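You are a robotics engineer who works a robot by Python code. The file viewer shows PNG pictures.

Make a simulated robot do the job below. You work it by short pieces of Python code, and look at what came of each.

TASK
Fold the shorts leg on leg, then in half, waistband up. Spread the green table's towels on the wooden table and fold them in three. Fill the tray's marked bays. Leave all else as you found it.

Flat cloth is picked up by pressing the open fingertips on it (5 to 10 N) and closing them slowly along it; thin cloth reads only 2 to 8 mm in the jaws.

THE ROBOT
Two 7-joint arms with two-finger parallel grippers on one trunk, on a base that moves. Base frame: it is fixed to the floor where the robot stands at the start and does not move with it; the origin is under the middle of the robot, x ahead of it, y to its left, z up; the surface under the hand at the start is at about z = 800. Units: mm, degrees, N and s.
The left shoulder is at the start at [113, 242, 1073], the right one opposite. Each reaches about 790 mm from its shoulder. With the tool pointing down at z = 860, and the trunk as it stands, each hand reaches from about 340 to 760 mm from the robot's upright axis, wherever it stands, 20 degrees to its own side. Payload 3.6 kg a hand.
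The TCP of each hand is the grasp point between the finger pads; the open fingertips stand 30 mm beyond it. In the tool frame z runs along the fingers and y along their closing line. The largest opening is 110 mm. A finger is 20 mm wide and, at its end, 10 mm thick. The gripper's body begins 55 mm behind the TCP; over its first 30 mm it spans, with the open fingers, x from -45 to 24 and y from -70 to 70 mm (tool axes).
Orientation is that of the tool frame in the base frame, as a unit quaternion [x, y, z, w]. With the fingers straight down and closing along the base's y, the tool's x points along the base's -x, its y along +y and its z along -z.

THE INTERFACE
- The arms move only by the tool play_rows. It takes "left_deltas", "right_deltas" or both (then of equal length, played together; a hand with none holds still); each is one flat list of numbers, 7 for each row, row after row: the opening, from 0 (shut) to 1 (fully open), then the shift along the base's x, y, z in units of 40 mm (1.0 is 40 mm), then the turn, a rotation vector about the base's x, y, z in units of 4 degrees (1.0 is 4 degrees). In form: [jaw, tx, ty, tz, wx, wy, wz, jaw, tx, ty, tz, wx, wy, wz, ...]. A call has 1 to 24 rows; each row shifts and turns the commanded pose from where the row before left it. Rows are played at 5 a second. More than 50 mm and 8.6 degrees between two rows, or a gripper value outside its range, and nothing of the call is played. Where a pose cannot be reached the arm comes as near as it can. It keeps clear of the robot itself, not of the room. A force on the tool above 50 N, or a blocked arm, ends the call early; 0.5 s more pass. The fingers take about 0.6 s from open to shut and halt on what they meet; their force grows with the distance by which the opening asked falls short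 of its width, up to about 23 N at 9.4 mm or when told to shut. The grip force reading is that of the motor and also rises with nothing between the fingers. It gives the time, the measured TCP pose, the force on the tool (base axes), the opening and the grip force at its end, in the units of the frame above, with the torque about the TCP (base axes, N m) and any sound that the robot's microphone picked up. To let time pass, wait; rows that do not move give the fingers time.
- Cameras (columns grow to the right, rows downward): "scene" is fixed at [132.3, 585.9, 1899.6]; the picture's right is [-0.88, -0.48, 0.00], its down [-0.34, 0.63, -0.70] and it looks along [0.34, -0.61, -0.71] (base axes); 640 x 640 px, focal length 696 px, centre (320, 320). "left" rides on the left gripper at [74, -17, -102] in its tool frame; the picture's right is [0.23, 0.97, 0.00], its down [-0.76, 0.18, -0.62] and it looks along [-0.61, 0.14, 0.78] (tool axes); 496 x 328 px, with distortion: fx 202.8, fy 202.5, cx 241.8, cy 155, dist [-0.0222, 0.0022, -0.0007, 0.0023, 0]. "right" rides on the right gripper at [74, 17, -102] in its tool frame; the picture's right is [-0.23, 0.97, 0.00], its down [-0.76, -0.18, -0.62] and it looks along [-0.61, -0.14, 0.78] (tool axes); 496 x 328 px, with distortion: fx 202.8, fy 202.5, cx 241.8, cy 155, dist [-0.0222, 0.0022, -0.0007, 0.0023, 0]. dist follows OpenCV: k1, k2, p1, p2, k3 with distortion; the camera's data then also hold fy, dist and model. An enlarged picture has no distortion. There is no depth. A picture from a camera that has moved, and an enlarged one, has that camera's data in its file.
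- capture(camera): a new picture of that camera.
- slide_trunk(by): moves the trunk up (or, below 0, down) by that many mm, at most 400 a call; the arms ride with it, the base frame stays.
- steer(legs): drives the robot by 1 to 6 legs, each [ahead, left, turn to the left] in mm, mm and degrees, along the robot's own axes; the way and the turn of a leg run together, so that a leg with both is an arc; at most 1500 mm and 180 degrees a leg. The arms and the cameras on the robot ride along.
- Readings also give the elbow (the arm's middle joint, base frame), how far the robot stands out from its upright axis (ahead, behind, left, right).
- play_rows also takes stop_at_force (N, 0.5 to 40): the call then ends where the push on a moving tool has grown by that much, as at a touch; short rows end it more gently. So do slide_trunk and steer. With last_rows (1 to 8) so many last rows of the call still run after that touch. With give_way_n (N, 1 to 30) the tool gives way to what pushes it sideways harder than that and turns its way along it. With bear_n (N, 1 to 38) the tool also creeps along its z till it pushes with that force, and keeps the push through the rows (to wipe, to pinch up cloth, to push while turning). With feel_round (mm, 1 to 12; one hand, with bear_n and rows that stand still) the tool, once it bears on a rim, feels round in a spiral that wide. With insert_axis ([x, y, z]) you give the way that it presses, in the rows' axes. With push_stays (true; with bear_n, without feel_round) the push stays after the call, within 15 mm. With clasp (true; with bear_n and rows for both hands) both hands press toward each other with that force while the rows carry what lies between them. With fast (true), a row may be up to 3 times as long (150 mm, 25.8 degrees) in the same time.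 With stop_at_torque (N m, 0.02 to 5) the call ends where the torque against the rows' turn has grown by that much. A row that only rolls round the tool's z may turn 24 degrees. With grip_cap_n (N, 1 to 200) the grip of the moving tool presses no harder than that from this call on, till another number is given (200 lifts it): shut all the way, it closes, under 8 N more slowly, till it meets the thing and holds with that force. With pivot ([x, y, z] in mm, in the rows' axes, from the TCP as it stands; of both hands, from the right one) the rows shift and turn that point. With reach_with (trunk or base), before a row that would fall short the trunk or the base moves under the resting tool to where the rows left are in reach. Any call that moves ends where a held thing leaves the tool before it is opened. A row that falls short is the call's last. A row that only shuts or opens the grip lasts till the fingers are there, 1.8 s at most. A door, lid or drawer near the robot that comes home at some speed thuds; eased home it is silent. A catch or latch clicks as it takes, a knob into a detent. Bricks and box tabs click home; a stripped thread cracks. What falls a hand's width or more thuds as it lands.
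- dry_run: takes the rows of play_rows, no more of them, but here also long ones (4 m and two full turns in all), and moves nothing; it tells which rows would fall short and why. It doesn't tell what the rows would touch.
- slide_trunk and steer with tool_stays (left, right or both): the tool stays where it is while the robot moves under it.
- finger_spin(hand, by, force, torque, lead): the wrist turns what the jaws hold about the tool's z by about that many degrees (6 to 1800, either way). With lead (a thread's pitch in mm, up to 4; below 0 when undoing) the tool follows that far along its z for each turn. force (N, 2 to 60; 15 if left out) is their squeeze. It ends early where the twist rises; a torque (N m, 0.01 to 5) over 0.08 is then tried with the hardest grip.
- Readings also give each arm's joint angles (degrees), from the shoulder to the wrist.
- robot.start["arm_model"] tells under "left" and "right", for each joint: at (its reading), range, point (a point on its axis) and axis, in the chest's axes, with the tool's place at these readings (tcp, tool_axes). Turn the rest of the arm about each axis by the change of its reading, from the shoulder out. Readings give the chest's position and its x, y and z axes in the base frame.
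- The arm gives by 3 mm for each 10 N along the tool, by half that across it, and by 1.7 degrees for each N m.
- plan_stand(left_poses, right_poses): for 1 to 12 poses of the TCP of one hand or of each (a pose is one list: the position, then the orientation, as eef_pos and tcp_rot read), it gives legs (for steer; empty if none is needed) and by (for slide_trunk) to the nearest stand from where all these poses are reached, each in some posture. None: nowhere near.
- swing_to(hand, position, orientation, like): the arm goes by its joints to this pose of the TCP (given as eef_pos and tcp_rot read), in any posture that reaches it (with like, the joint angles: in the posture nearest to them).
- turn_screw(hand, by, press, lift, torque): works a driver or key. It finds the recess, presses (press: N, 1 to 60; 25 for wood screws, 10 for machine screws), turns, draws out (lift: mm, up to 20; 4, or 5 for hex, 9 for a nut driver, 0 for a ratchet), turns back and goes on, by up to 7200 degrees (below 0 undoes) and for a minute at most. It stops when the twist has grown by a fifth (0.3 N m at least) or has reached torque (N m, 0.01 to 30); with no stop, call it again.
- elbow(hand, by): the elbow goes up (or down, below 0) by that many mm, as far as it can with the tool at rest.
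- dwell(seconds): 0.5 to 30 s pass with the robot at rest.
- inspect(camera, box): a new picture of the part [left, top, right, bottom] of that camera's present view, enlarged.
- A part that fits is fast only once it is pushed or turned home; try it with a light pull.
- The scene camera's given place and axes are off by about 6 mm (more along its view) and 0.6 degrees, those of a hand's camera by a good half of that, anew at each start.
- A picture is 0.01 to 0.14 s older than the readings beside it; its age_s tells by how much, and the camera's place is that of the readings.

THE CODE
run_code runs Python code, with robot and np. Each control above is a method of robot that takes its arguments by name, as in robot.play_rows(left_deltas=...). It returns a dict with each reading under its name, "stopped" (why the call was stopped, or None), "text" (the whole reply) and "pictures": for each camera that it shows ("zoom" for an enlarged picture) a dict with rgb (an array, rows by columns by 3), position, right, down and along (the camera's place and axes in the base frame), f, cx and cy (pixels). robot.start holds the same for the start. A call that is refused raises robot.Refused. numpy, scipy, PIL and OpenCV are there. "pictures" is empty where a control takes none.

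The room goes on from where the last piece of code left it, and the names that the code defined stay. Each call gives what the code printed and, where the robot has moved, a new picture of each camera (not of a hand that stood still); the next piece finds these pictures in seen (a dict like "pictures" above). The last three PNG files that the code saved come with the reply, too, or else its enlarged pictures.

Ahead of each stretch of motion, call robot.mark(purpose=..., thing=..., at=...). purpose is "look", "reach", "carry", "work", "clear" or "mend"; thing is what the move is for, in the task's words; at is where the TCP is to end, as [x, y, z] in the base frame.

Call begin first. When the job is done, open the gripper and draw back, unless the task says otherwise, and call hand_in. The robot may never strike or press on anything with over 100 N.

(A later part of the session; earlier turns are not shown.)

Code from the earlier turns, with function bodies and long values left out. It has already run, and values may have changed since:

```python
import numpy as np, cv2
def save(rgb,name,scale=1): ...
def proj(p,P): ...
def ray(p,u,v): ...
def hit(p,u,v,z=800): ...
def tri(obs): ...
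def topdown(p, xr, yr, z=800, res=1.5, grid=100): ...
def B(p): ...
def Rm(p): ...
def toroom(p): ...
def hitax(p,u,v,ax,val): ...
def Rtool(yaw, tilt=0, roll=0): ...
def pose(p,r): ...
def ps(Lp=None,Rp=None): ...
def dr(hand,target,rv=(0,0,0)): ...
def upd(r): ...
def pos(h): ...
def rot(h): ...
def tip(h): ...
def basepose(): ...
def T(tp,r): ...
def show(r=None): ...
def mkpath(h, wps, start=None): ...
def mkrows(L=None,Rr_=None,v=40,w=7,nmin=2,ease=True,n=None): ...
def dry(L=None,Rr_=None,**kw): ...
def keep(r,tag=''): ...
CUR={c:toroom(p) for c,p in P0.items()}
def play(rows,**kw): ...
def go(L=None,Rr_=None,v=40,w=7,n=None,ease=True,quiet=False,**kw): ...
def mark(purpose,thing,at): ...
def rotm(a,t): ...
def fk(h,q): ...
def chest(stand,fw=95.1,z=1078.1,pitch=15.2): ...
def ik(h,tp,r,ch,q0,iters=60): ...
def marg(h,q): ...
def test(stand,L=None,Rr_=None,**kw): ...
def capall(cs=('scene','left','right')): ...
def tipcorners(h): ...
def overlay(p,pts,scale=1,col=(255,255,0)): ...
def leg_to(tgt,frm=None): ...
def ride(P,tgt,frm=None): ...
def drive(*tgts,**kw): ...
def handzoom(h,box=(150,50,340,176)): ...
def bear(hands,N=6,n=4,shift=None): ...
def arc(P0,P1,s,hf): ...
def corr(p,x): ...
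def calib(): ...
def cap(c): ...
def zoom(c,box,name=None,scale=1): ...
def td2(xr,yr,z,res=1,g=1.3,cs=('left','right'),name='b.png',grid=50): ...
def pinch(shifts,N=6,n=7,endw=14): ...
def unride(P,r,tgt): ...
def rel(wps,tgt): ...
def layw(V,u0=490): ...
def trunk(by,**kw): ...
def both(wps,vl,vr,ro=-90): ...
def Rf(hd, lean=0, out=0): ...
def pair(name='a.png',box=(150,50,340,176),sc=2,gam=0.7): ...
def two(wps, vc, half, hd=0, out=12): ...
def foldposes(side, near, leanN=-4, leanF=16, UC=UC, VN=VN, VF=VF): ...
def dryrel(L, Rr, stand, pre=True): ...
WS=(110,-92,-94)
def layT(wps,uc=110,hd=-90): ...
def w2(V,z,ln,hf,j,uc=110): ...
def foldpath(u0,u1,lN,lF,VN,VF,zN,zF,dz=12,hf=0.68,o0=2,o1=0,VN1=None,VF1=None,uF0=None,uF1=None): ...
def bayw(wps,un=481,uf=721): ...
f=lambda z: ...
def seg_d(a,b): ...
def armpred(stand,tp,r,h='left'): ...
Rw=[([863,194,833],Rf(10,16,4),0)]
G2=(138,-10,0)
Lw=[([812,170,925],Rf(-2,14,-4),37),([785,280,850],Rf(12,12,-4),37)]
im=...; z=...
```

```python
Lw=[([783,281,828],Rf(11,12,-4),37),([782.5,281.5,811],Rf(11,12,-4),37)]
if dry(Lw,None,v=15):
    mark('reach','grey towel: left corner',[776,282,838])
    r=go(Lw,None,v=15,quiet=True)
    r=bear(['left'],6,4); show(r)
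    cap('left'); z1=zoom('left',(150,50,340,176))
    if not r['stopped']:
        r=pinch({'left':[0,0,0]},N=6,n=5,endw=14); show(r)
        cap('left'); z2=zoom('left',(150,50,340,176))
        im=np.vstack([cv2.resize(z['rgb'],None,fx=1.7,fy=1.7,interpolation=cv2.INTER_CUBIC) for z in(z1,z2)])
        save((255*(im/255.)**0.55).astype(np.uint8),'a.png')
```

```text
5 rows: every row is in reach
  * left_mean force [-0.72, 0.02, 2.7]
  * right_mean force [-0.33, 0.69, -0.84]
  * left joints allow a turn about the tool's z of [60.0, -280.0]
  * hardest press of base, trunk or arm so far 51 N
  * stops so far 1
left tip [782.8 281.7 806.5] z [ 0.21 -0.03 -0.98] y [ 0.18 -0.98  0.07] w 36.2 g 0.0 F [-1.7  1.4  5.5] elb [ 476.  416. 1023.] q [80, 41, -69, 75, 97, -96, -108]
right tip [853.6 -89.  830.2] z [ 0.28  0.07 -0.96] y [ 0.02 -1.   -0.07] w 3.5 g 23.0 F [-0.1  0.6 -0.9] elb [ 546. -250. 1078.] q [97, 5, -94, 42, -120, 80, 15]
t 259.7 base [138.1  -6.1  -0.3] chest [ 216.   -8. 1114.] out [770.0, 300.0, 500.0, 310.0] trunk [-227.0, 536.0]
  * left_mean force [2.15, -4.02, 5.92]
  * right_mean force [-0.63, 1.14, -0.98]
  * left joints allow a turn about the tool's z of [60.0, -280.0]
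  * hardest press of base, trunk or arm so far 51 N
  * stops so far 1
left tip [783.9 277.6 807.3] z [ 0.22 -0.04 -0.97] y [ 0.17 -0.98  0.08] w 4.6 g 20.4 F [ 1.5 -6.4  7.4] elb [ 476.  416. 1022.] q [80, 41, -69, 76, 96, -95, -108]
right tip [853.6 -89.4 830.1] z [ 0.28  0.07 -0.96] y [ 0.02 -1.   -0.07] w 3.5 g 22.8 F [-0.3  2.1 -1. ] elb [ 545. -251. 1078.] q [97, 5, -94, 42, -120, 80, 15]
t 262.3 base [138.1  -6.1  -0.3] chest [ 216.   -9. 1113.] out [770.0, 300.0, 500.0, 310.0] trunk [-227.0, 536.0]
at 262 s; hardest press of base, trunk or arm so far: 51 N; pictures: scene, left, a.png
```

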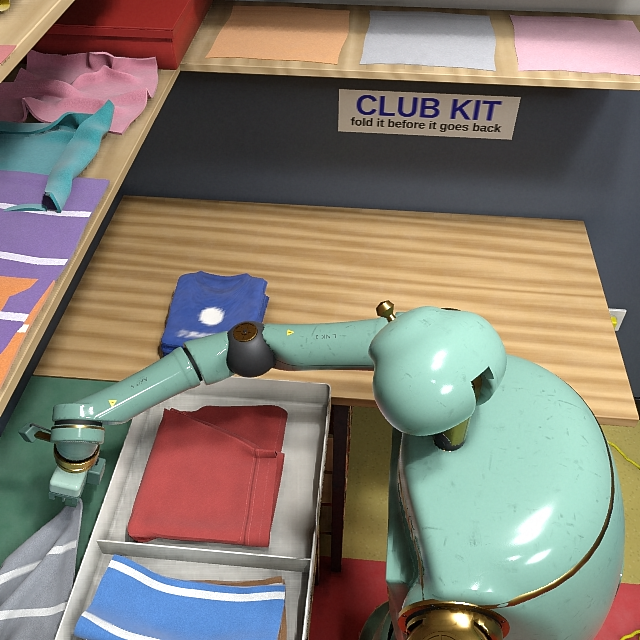

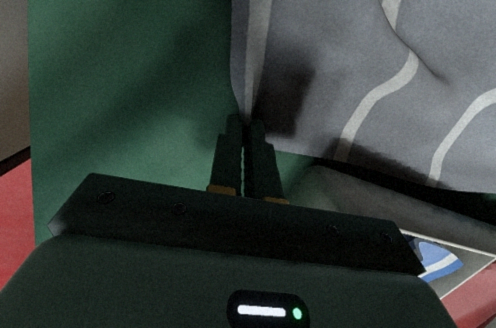

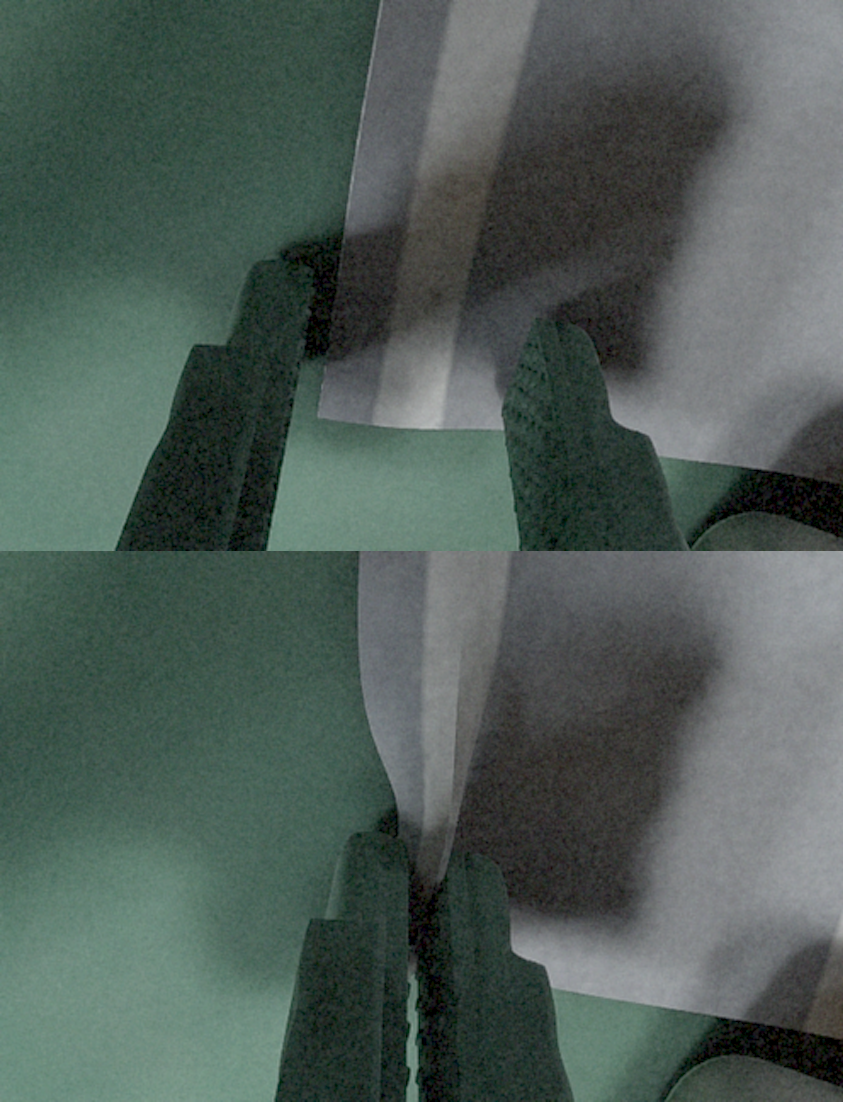

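```python
L=[([788,264,850],Rf(9,15,-6),0),([798,238,925],Rf(4,22,-8),0),([802,208,990],Rf(0,30,-10),0)]
Rr=[([842,-88,866],Rf(0,17,6),0),([815,-112,928],Rf(0,22,8),0),([802,-142,990],Rf(0,30,10),0)]
l2,r2=two([(757,1070,42,175,12),(718,1150,50,175,0),(690,1190,52,175,-6)],0,175)
L+=l2; Rr+=r2
for w_ in L: print(armpred(basepose(),w_[0],w_[1]))
if dry(L,Rr,v=32):
    mark('carry','grey towel',[670,169,1208])
    r=go(L,Rr,v=32)
    capall()
```

```text
{'d': 493, 'E': [483.0, 431.0, 1086.0], 'clear': 78}
{'d': 475, 'E': [481.0, 435.0, 1121.0], 'clear': 81}
{'d': 458, 'E': [477.0, 437.0, 1148.0], 'clear': 87}
{'d': 390, 'E': [445.0, 463.0, 1177.0], 'clear': 107}
{'d': 358, 'E': [425.0, 469.0, 1211.0], 'clear': 131}
{'d': 350, 'E': [414.0, 468.0, 1230.0], 'clear': 143}
16 rows: every row is in reach
  * left joints allow a turn about the tool's z of [110.0, -260.0]
  * right joints allow a turn about the tool's z of [160.0, -220.0]
  * hardest press of base, trunk or arm so far 51 N
  * stops so far 1
left tip [ 690.2  172.9 1185.4] z [ 0.77 -0.19 -0.61] y [-0.15 -0.98  0.12] w 4.5 g 19.5 F [ 0.2 -0.4 -1.1] elb [ 455.  451. 1165.] q [113, 49, -58, 119, 108, -112, -82]
right tip [ 690.1 -182.1 1190.2] z [ 0.77  0.2  -0.61] y [ 0.16 -0.98 -0.13] w 3.4 g 22.4 F [ 0.3  1.1 -2.8] elb [ 421. -476. 1217.] q [131, 51, -80, 118, -130, 94, 37]
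t 266.6 base [138.1  -6.1  -0.3] chest [ 216.   -8. 1113.] out [560.0, 300.0, 530.0, 530.0] trunk [-227.0, 536.0]
at 267 s; hardest press of base, trunk or arm so far: 51 N; pictures: scene, right, left
```

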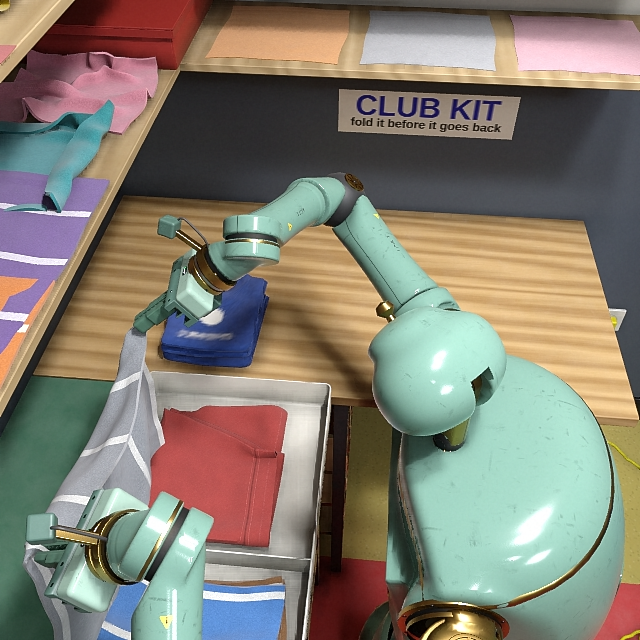

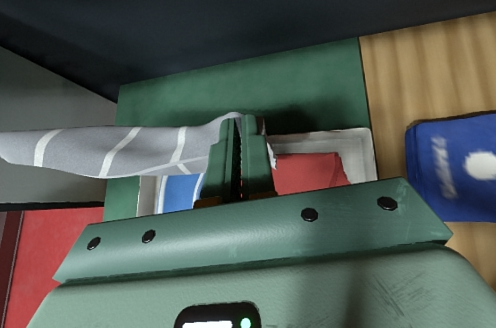

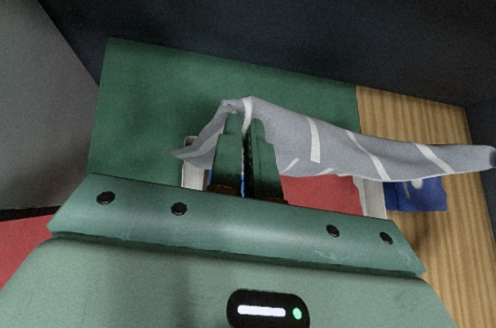

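```python
print(WS, ride(tip('left'),WS).round(), ride(tip('right'),WS).round())
mark('carry','grey towel',ride(pos('left'),WS))
r=drive((122,-45,-47),WS)
capall()
zoom('scene',(380,100,640,400),'a.png')
```

```text
(110, -92, -94) [ 253. -655. 1185.] [-101. -631. 1190.]
  * hardest press of base, trunk or arm so far 51 N
  * stops so far 1
left tip [ 269.3 -653.1 1185.5] z [-0.22 -0.76 -0.61] y [-0.98  0.18  0.12] w 4.3 g 18.8 F [-0.4 -0.4 -0.8] elb [ 555. -429. 1165.] q [113, 49, -58, 119, 108, -112, -82]
right tip [ -85.2 -640.6 1189.7] z [ 0.18 -0.78 -0.6 ] y [-0.98 -0.13 -0.13] w 3.0 g 22.9 F [ 0.8 -0.7 -2.8] elb [-371. -360. 1216.] q [131, 52, -80, 118, -130, 94, 37]
t 271.7 base [109.4 -92.3 -92.5] chest [ 105. -173. 1114.] out [560.0, 290.0, 530.0, 530.0] trunk [-227.0, 536.0]
at 272 s; hardest press of base, trunk or arm so far: 51 N; pictures: scene, right, left, a.png
```

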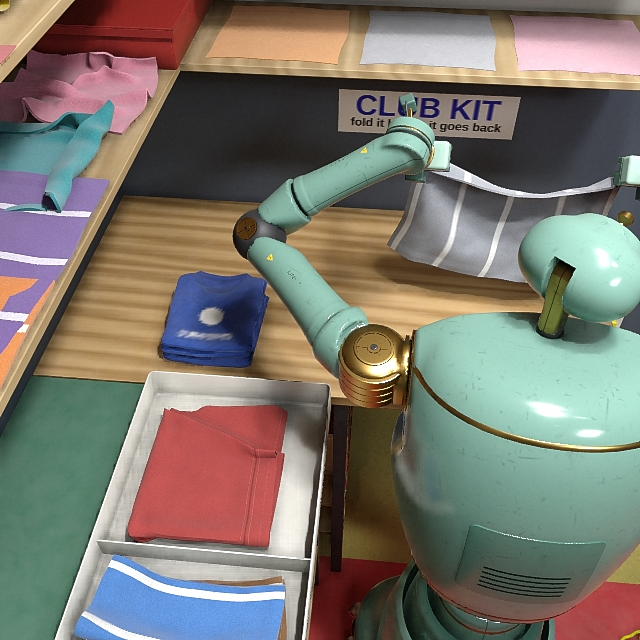

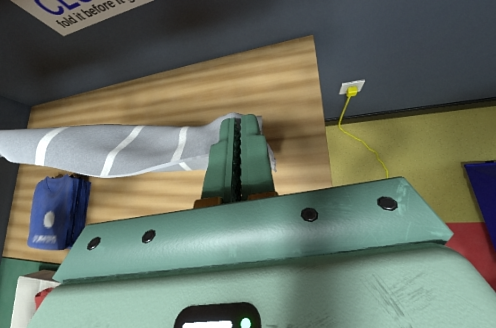

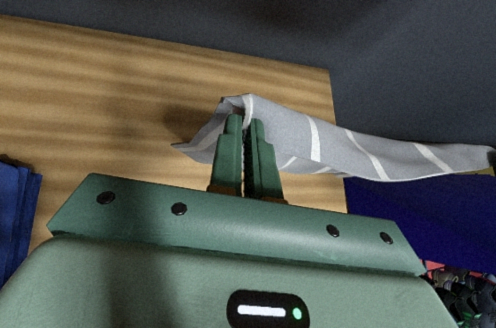

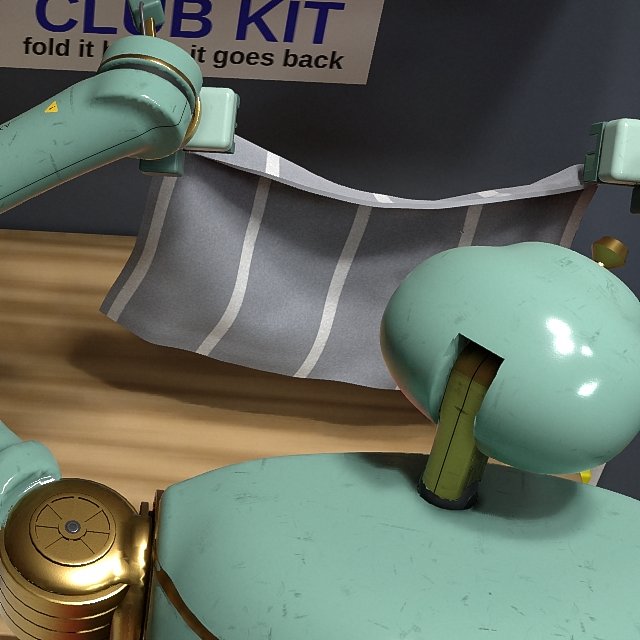

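```python
hh=182
L,Rr=layT([(-712,1128,46,179,10),(-752,1086,42,hh,9),(-735,1053,38,hh,8),(-675,1018,32,hh,6),(-590,950,18,hh,3),(-510,880,4,hh,0),(-470,842,-6,hh+1,0)],uc=100)
if dry(L,Rr,v=26):
    mark('work','grey towel: spread on the wooden table',[283,-473,872])
    r=go(L,Rr,v=26)
    capall()
    td2((-160,380),(-820,-400),806,res=1.2,g=1.2)
    zoom('scene',(340,200,620,420),'a.png')
```

```text
23 rows: every row is in reach
  * left joints allow a turn about the tool's z of [140.0, -260.0]
  * right joints allow a turn about the tool's z of [150.0, -220.0]
  * hardest press of base, trunk or arm so far 51 N
  * stops so far 1
left tip [ 284.1 -469.3  842. ] z [ 0.    0.1  -0.99] y [-1.  0.  0.] w 4.3 g 19.3 F [-0.6 -0.5 -0.1] elb [ 565. -421. 1062.] q [89, 52, -85, 132, 122, -112, -62]
right tip [ -82.4 -469.9  842.5] z [-0.    0.1  -0.99] y [-1.  0.  0.] w 3.2 g 22.8 F [0.5 0.4 0.6] elb [-355. -405. 1101.] q [102, 47, -99, 127, -122, 102, 46]
t 278.9 base [109.5 -92.3 -92.5] chest [ 106. -173. 1114.] out [500.0, 290.0, 530.0, 520.0] trunk [-227.0, 536.0]
at 279 s; hardest press of base, trunk or arm so far: 51 N; pictures: scene, right, left, b.png, a.png
```

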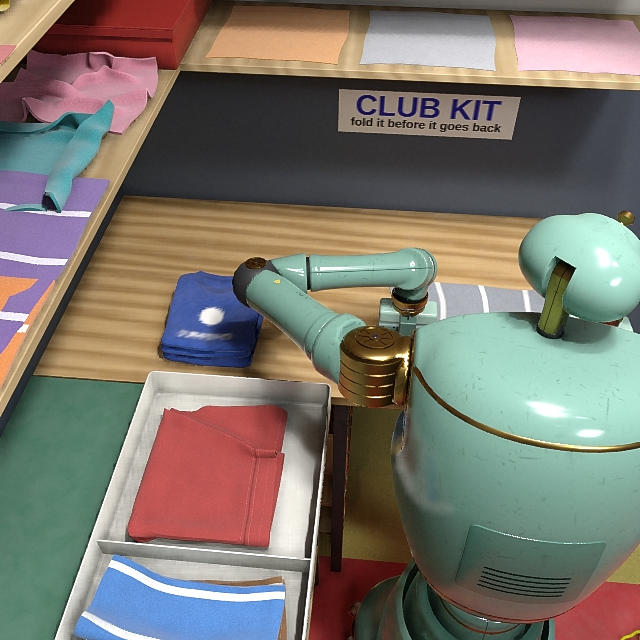

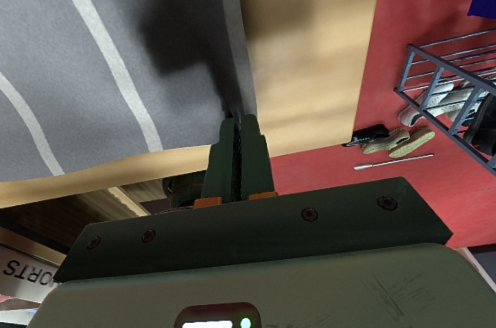

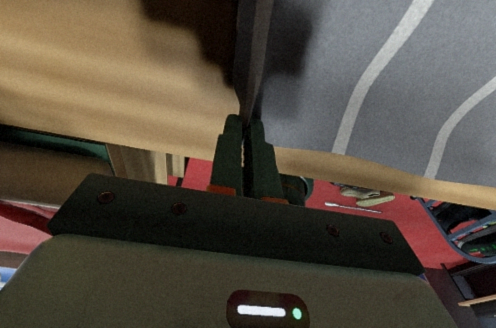

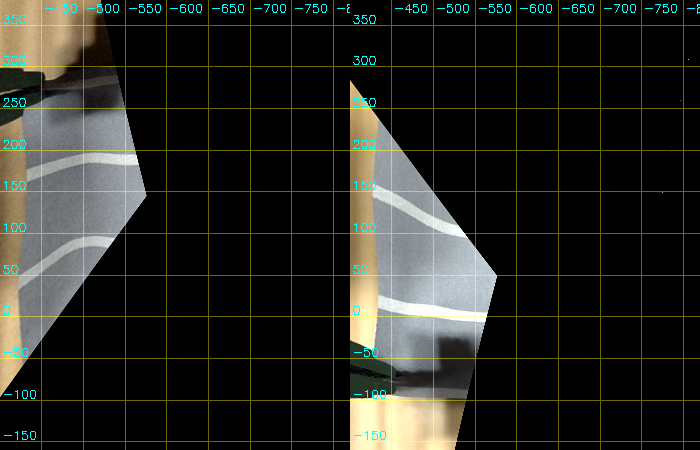

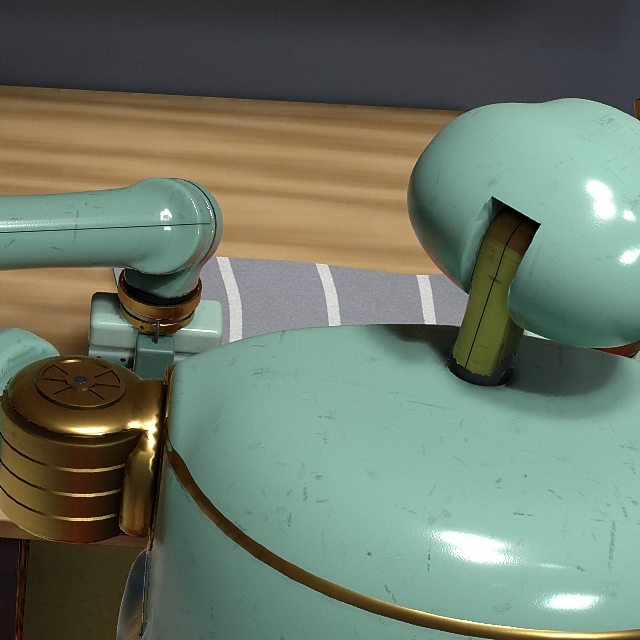

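```python
L=[([283,-464,817],Rf(-90,-6,0),0),([301,-464,817],Rf(-90,-6,0),42),([305,-474,850],Rf(-90,0,0),42),([290,-510,900],Rf(-90,14,0),38)]
Rr=[([-83,-464,817],Rf(-90,-6,0),0),([-90,-464,819],Rf(-90,-6,0),30),([-94,-474,852],Rf(-90,0,0),36),([-92,-520,900],Rf(-90,14,0),36)]
if dry(L,Rr,v=18):
    mark('clear','grey towel',[290,-503,929])
    r=go(L,Rr,v=18)
    capall()
    td2((-160,380),(-820,-400),806,res=1,g=1.2)
    z=zoom('scene',(340,200,620,420),'a.png')
    save(topdown(z,(-160,380),(-820,-400),z=806,res=1,grid=50),'c.png')
```

```text
11 rows: every row is in reach
  * left joints allow a turn about the tool's z of [140.0, -230.0]
  * right joints allow a turn about the tool's z of [150.0, -240.0]
  * hardest press of base, trunk or arm so far 51 N
  * stops so far 1
left tip [ 289.3 -510.3  900.7] z [-0.   -0.24 -0.97] y [-1. -0.  0.] w 39.4 g 0.1 F [0. 0. 0.] elb [ 575. -415. 1091.] q [96, 55, -82, 140, 114, -115, -55]
right tip [ -92.4 -519.8  900. ] z [ 0.   -0.24 -0.97] y [-1. -0. -0.] w 36.6 g 0.0 F [ 0.1 -0.3 -0.7] elb [-371. -388. 1133.] q [110, 51, -97, 134, -133, 100, 50]
t 281.8 base [109.5 -92.3 -92.5] chest [ 106. -173. 1114.] out [500.0, 290.0, 540.0, 530.0] trunk [-227.0, 536.0]
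at 282 s; hardest press of base, trunk or arm so far: 51 N; pictures: scene, right, left, b.png, a.png, c.png
```

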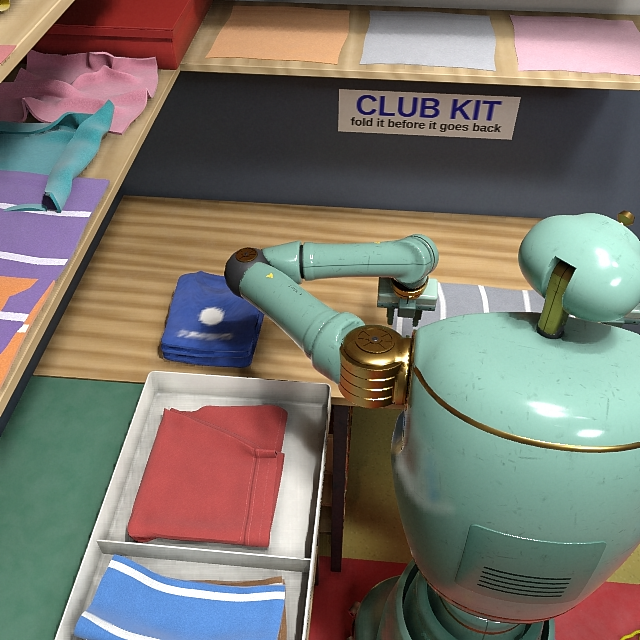

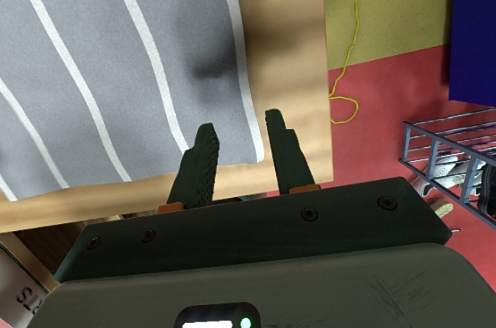

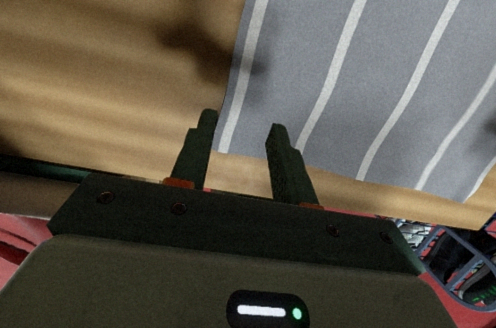

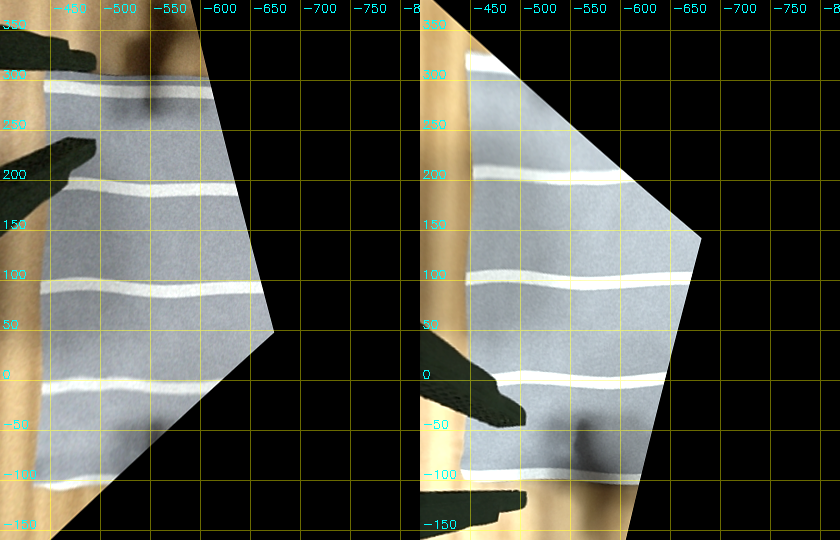

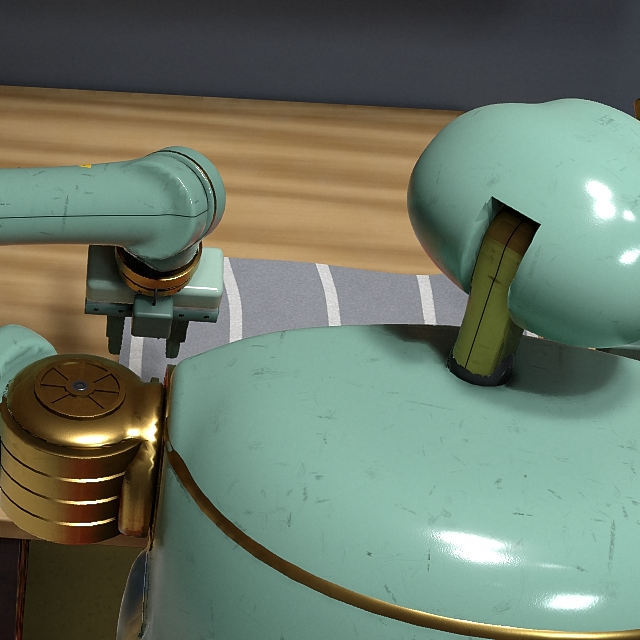

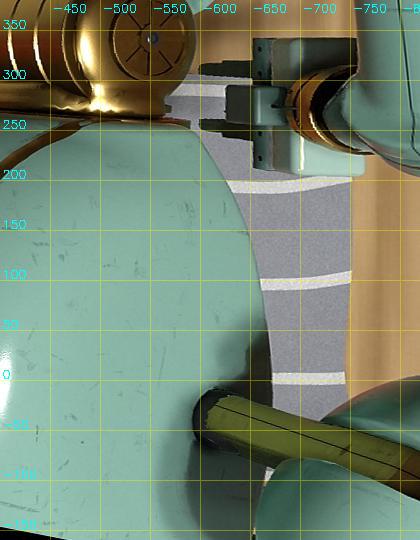

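```python
L=[([100,-478,890],Rf(-90,4,1),37),([-82,-465,845],Rf(-90,-3,2),36)]
Rr=[([-90,-660,888],Rf(-90,14,1),36),([-86,-720,850],Rf(-90,14,1.5),36)]
if dry(L,Rr,v=38):
    mark('reach','grey towel: right end',[-83,-467,875])
    r=go(L,Rr,v=38)
    capall()
    zs=pair('a.png')
    m1=topdown(zs[0],(-140,-20),(-530,-410),z=806,res=0.3,grid=20); m2=topdown(zs[1],(-140,-20),(-780,-660),z=809,res=0.3,grid=20)
    save(np.clip(np.hstack([m1*1.5,m2*1.3]),0,255).astype(np.uint8),'b.png')
    z=zoom('scene',(340,200,620,420))
    save(topdown(z,(-160,380),(-820,-400),z=806,res=1,grid=50),'c.png')
```

```text
13 rows: every row is in reach
  * left joints allow a turn about the tool's z of [140.0, -230.0]
  * right joints allow a turn about the tool's z of [170.0, -200.0]
  * hardest press of base, trunk or arm so far 51 N
  * stops so far 1
left tip [ -81.3 -464.6  844.3] z [ 0.04  0.06 -1.  ] y [-1.    0.01 -0.04] w 36.5 g 0.1 F [ 0.   0.  -0.4] elb [ 200. -476. 1063.] q [93, -20, -89, 73, 121, -114, -47]
right tip [ -85.6 -719.7  849.9] z [ 0.02 -0.24 -0.97] y [-1.   -0.   -0.03] w 36.6 g 0.0 F [ 0.2  0.2 -0.3] elb [-287. -456. 1098.] q [101, 32, -96, 83, -126, 87, 26]
t 284.9 base [109.5 -92.3 -92.5] chest [ 106. -173. 1114.] out [700.0, 290.0, 310.0, 450.0] trunk [-227.0, 536.0]
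at 285 s; hardest press of base, trunk or arm so far: 51 N; pictures: scene, right, left, a.png, b.png, c.png
```

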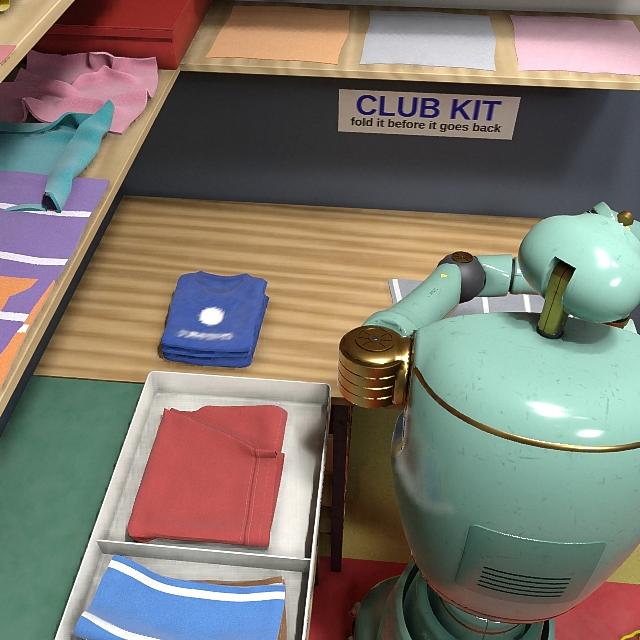

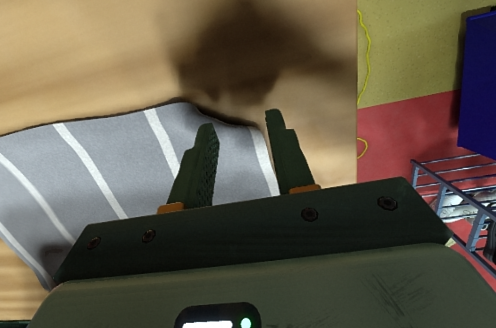

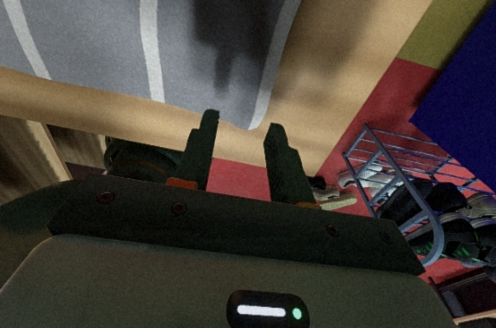

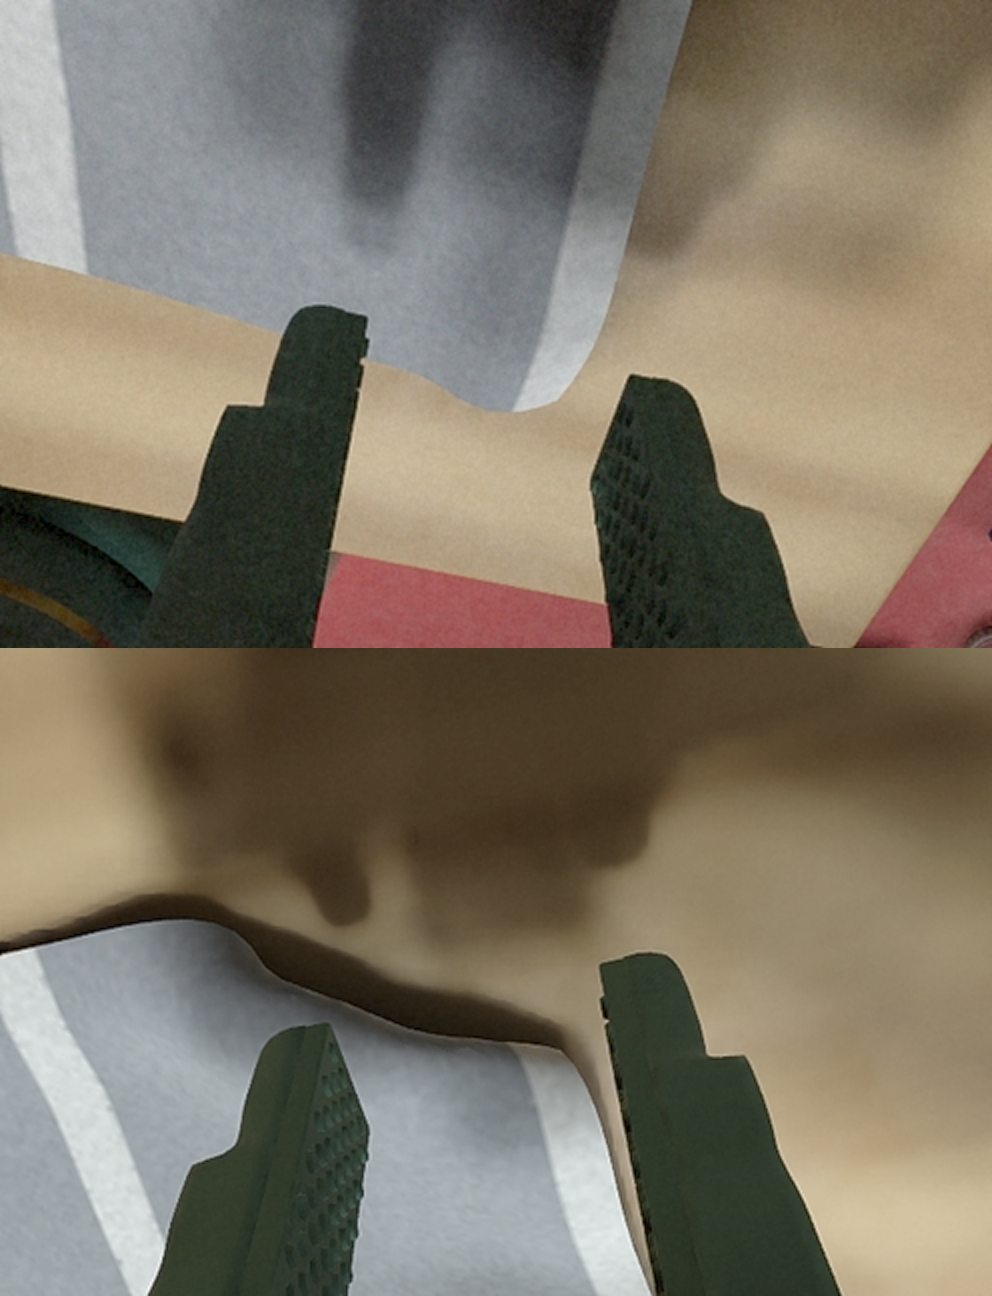

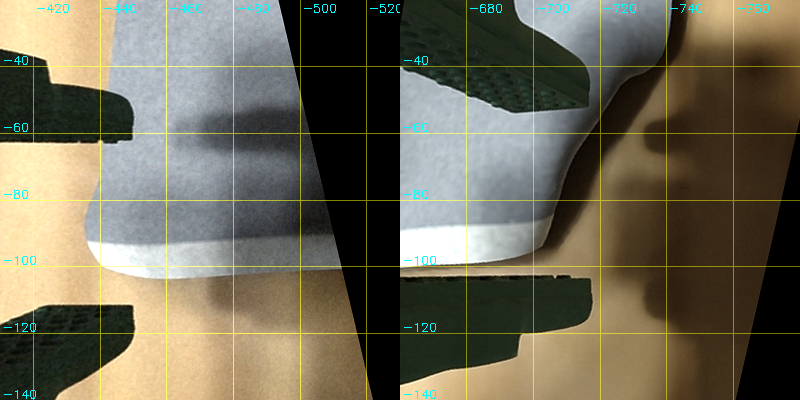

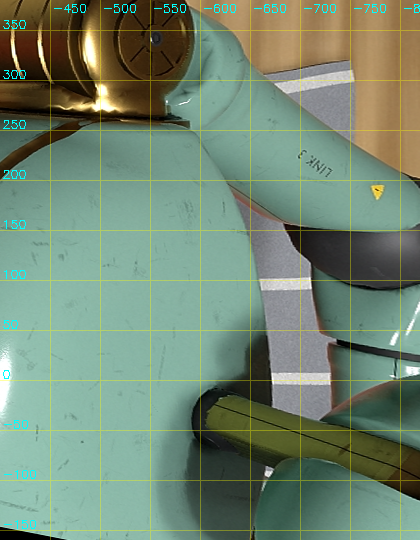

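```python
za=zoom('right',(150,85,290,165)); zb=zoom('left',(205,85,305,150))
im=np.vstack([cv2.resize(z['rgb'],None,fx=2,fy=2,interpolation=cv2.INTER_CUBIC) for z in(za,zb)])
save((255*(im/255.)**0.6).astype(np.uint8),'a.png')
save(np.clip(1.2*topdown(CUR['right'],(-160,380),(-820,-560),z=809,res=0.7,grid=50),0,255).astype(np.uint8),'b.png')
```

```text
at 285 s; hardest press of base, trunk or arm so far: 51 N; pictures: a.png, b.png
```

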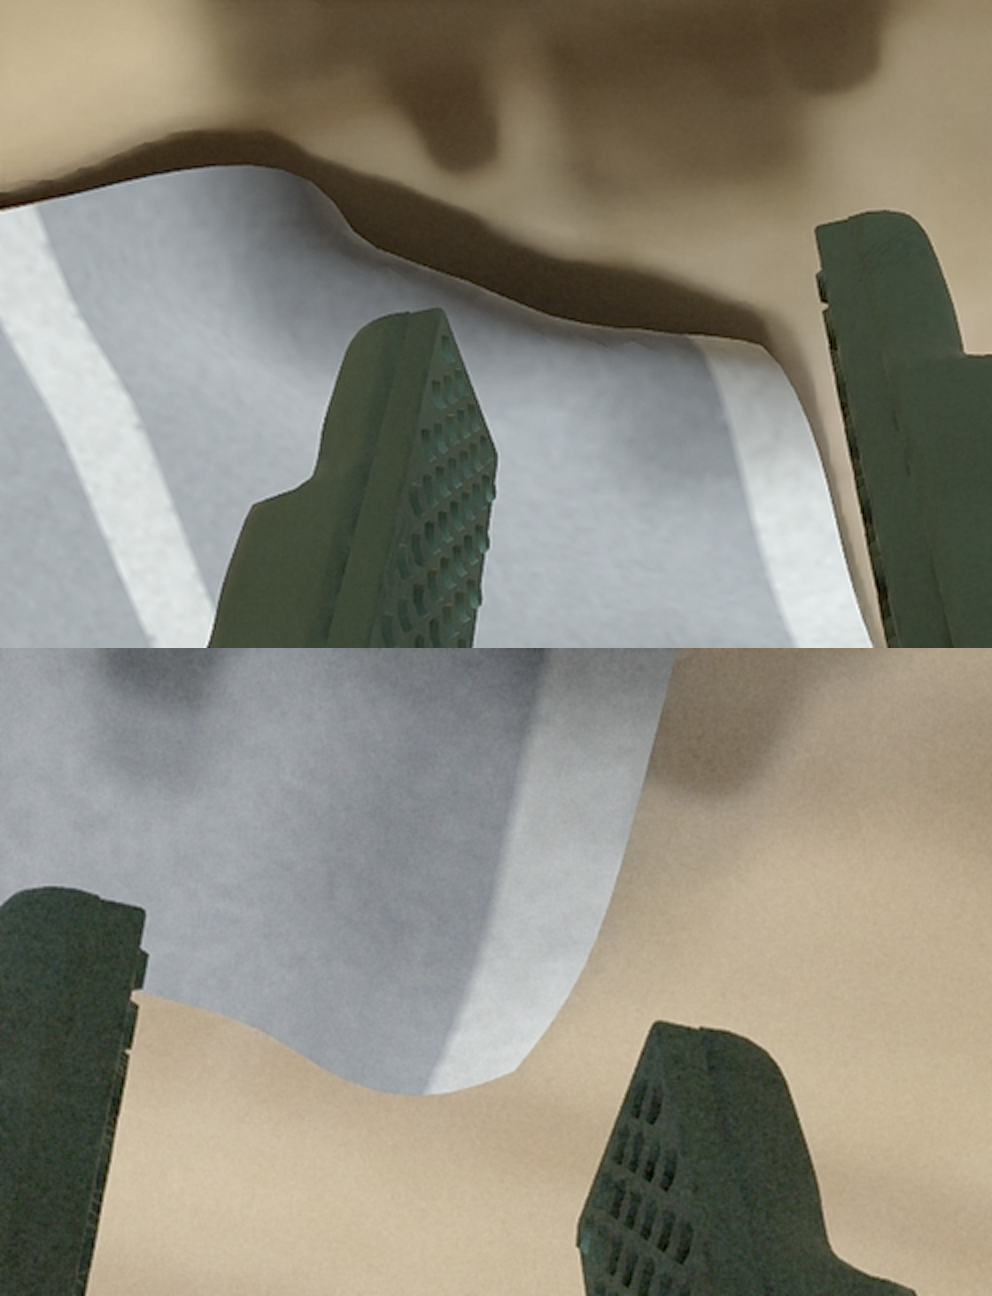

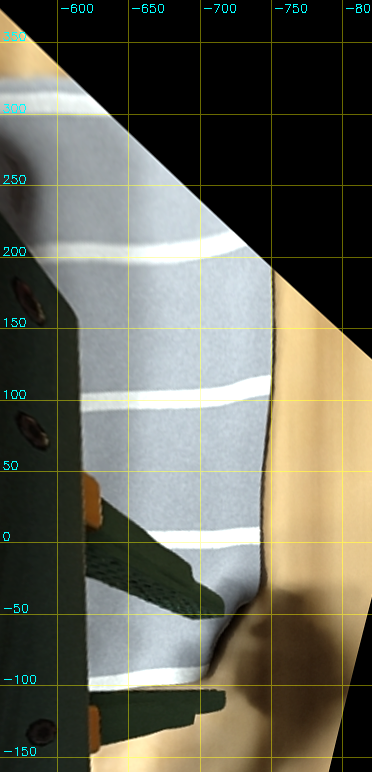

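```python
L=[([-87,-465,825],Rf(-90,-3,2),36),([-87.5,-465,808],Rf(-90,-3,2),36)]
Rr=[([-84,-680,834],Rf(-90,12,1.5),36),([-83.5,-673,813],Rf(-90,12,1.5),36)]
if dry(L,Rr,v=18):
    mark('reach','grey towel: right end',[-88,-467,837])
    r=go(L,Rr,v=18,quiet=True)
    r=bear(['left','right'],6,4); show(r)
    capall(('left','right')); zs=pair('a.png')
    if not r['stopped']:
        r=pinch({'left':[14,0,0],'right':[14,0,0]},N=6,n=5,endw=14); show(r)
        capall(('left','right')); zs=pair('b.png')
```

```text
6 rows: every row is in reach
  * left_mean force [0.15, -0.5, 1.97]
  * right_mean force [-0.31, 0.46, 3.04]
  * left joints allow a turn about the tool's z of [130.0, -230.0]
  * right joints allow a turn about the tool's z of [160.0, -210.0]
  * hardest press of base, trunk or arm so far 51 N
  * stops so far 1
left tip [ -87.7 -464.7  803.6] z [ 0.04  0.05 -1.  ] y [-1.    0.   -0.04] w 36.5 g 0.4 F [ 0.2 -0.7  5.9] elb [ 193. -465. 1037.] q [88, -22, -92, 69, 114, -110, -51]
right tip [ -83.7 -673.7  809.8] z [ 0.03 -0.21 -0.98] y [-1.   -0.01 -0.03] w 35.7 g 0.0 F [-0.6  0.9  5.5] elb [-306. -443. 1079.] q [97, 36, -97, 93, -129, 85, 33]
t 287.9 base [109.5 -92.3 -92.5] chest [ 106. -172. 1114.] out [660.0, 290.0, 310.0, 470.0] trunk [-227.0, 536.0]
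  * left joints allow a turn about the tool's z of [130.0, -230.0]
  * right joints allow a turn about the tool's z of [160.0, -210.0]
  * hardest press of base, trunk or arm so far 51 N
  * stops so far 1
left tip [ -74.4 -464.3  804.3] z [ 0.03  0.05 -1.  ] y [-1.   -0.   -0.03] w 5.0 g 12.5 F [-2.1 -0.8  5.5] elb [ 207. -473. 1037.] q [88, -19, -92, 74, 115, -110, -49]
right tip [ -70.4 -674.1  810.1] z [ 0.02 -0.21 -0.98] y [-1.   -0.01 -0.02] w 5.1 g 14.6 F [-1.6  1.4  6.6] elb [-297. -449. 1078.] q [97, 34, -97, 92, -130, 86, 34]
t 289.3 base [109.5 -92.3 -92.5] chest [ 106. -173. 1113.] out [660.0, 290.0, 310.0, 460.0] trunk [-227.0, 536.0]
at 289 s; hardest press of base, trunk or arm so far: 51 N; pictures: scene, right, left, a.png, b.png
```

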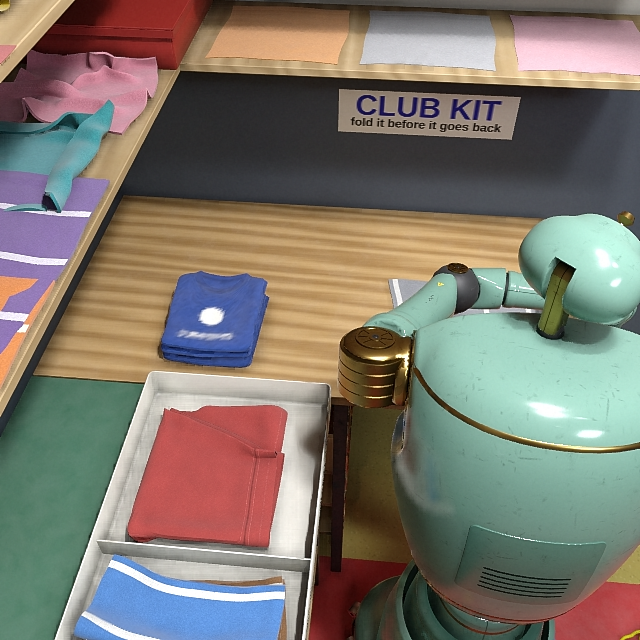

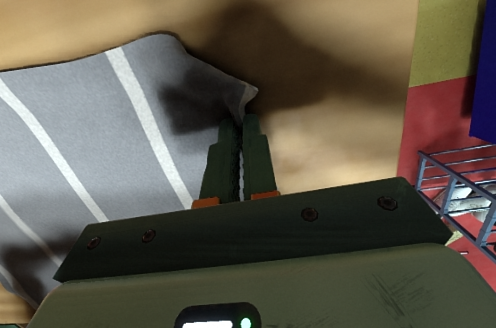

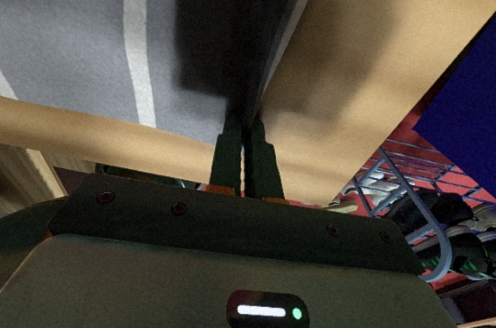

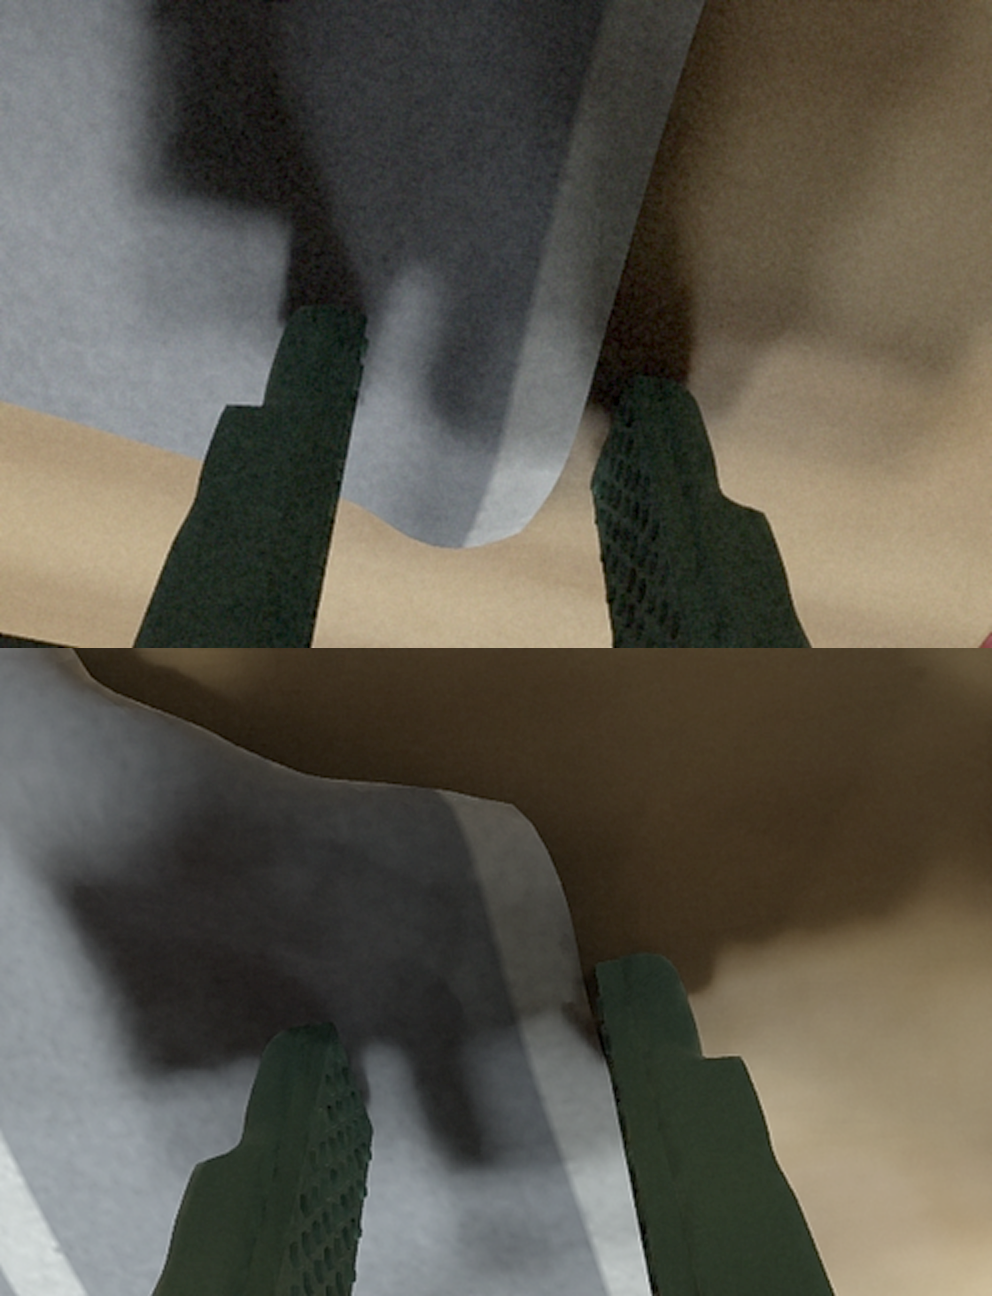

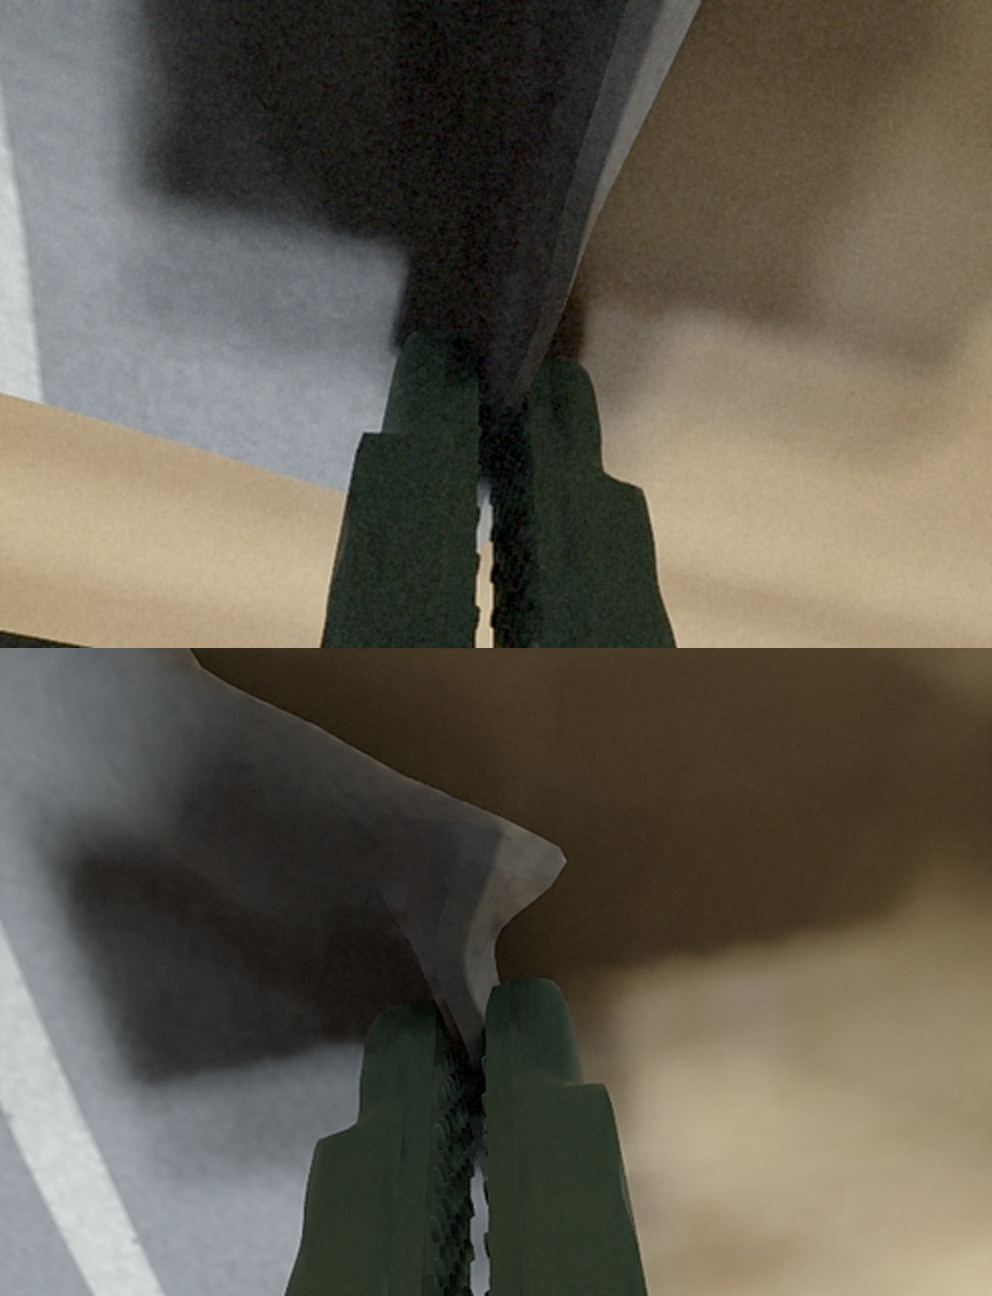

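```python
FN,FF=foldpath(-74,123,-3,12,-464,-674,805,811,dz=13,uF0=-70,uF1=130)
if dry(FN,FF,v=24):
    mark('work','grey towel: first fold',[123,-466,848])
    r=go(FN[:3],FF[:3],v=24)
    capall(('left','right')); zs=pair('a.png',(110,10,380,190),sc=1.4)
```

```text
13 rows: every row is in reach
  * left joints allow a turn about the tool's z of [160.0, -260.0]
  * right joints allow a turn about the tool's z of [150.0, -210.0]
  * hardest press of base, trunk or arm so far 51 N
  * stops so far 1
left tip [  25.3 -464.5  875.9] z [ 0.02  0.05 -1.  ] y [-1.    0.   -0.02] w 4.5 g 22.7 F [-0.1 -0.4  0.1] elb [ 308. -512. 1088.] q [99, 1, -89, 101, 127, -113, -40]
right tip [  30.4 -674.3  881.2] z [ 0.03 -0.2  -0.98] y [-1.   -0.01 -0.03] w 4.5 g 22.9 F [-0.   0.2 -0.7] elb [-225. -483. 1116.] q [104, 19, -95, 87, -127, 96, 38]
t 291.4 base [109.5 -92.3 -92.5] chest [ 105. -173. 1113.] out [650.0, 290.0, 300.0, 380.0] trunk [-227.0, 536.0]
at 291 s; hardest press of base, trunk or arm so far: 51 N; pictures: scene, right, left, a.png
```

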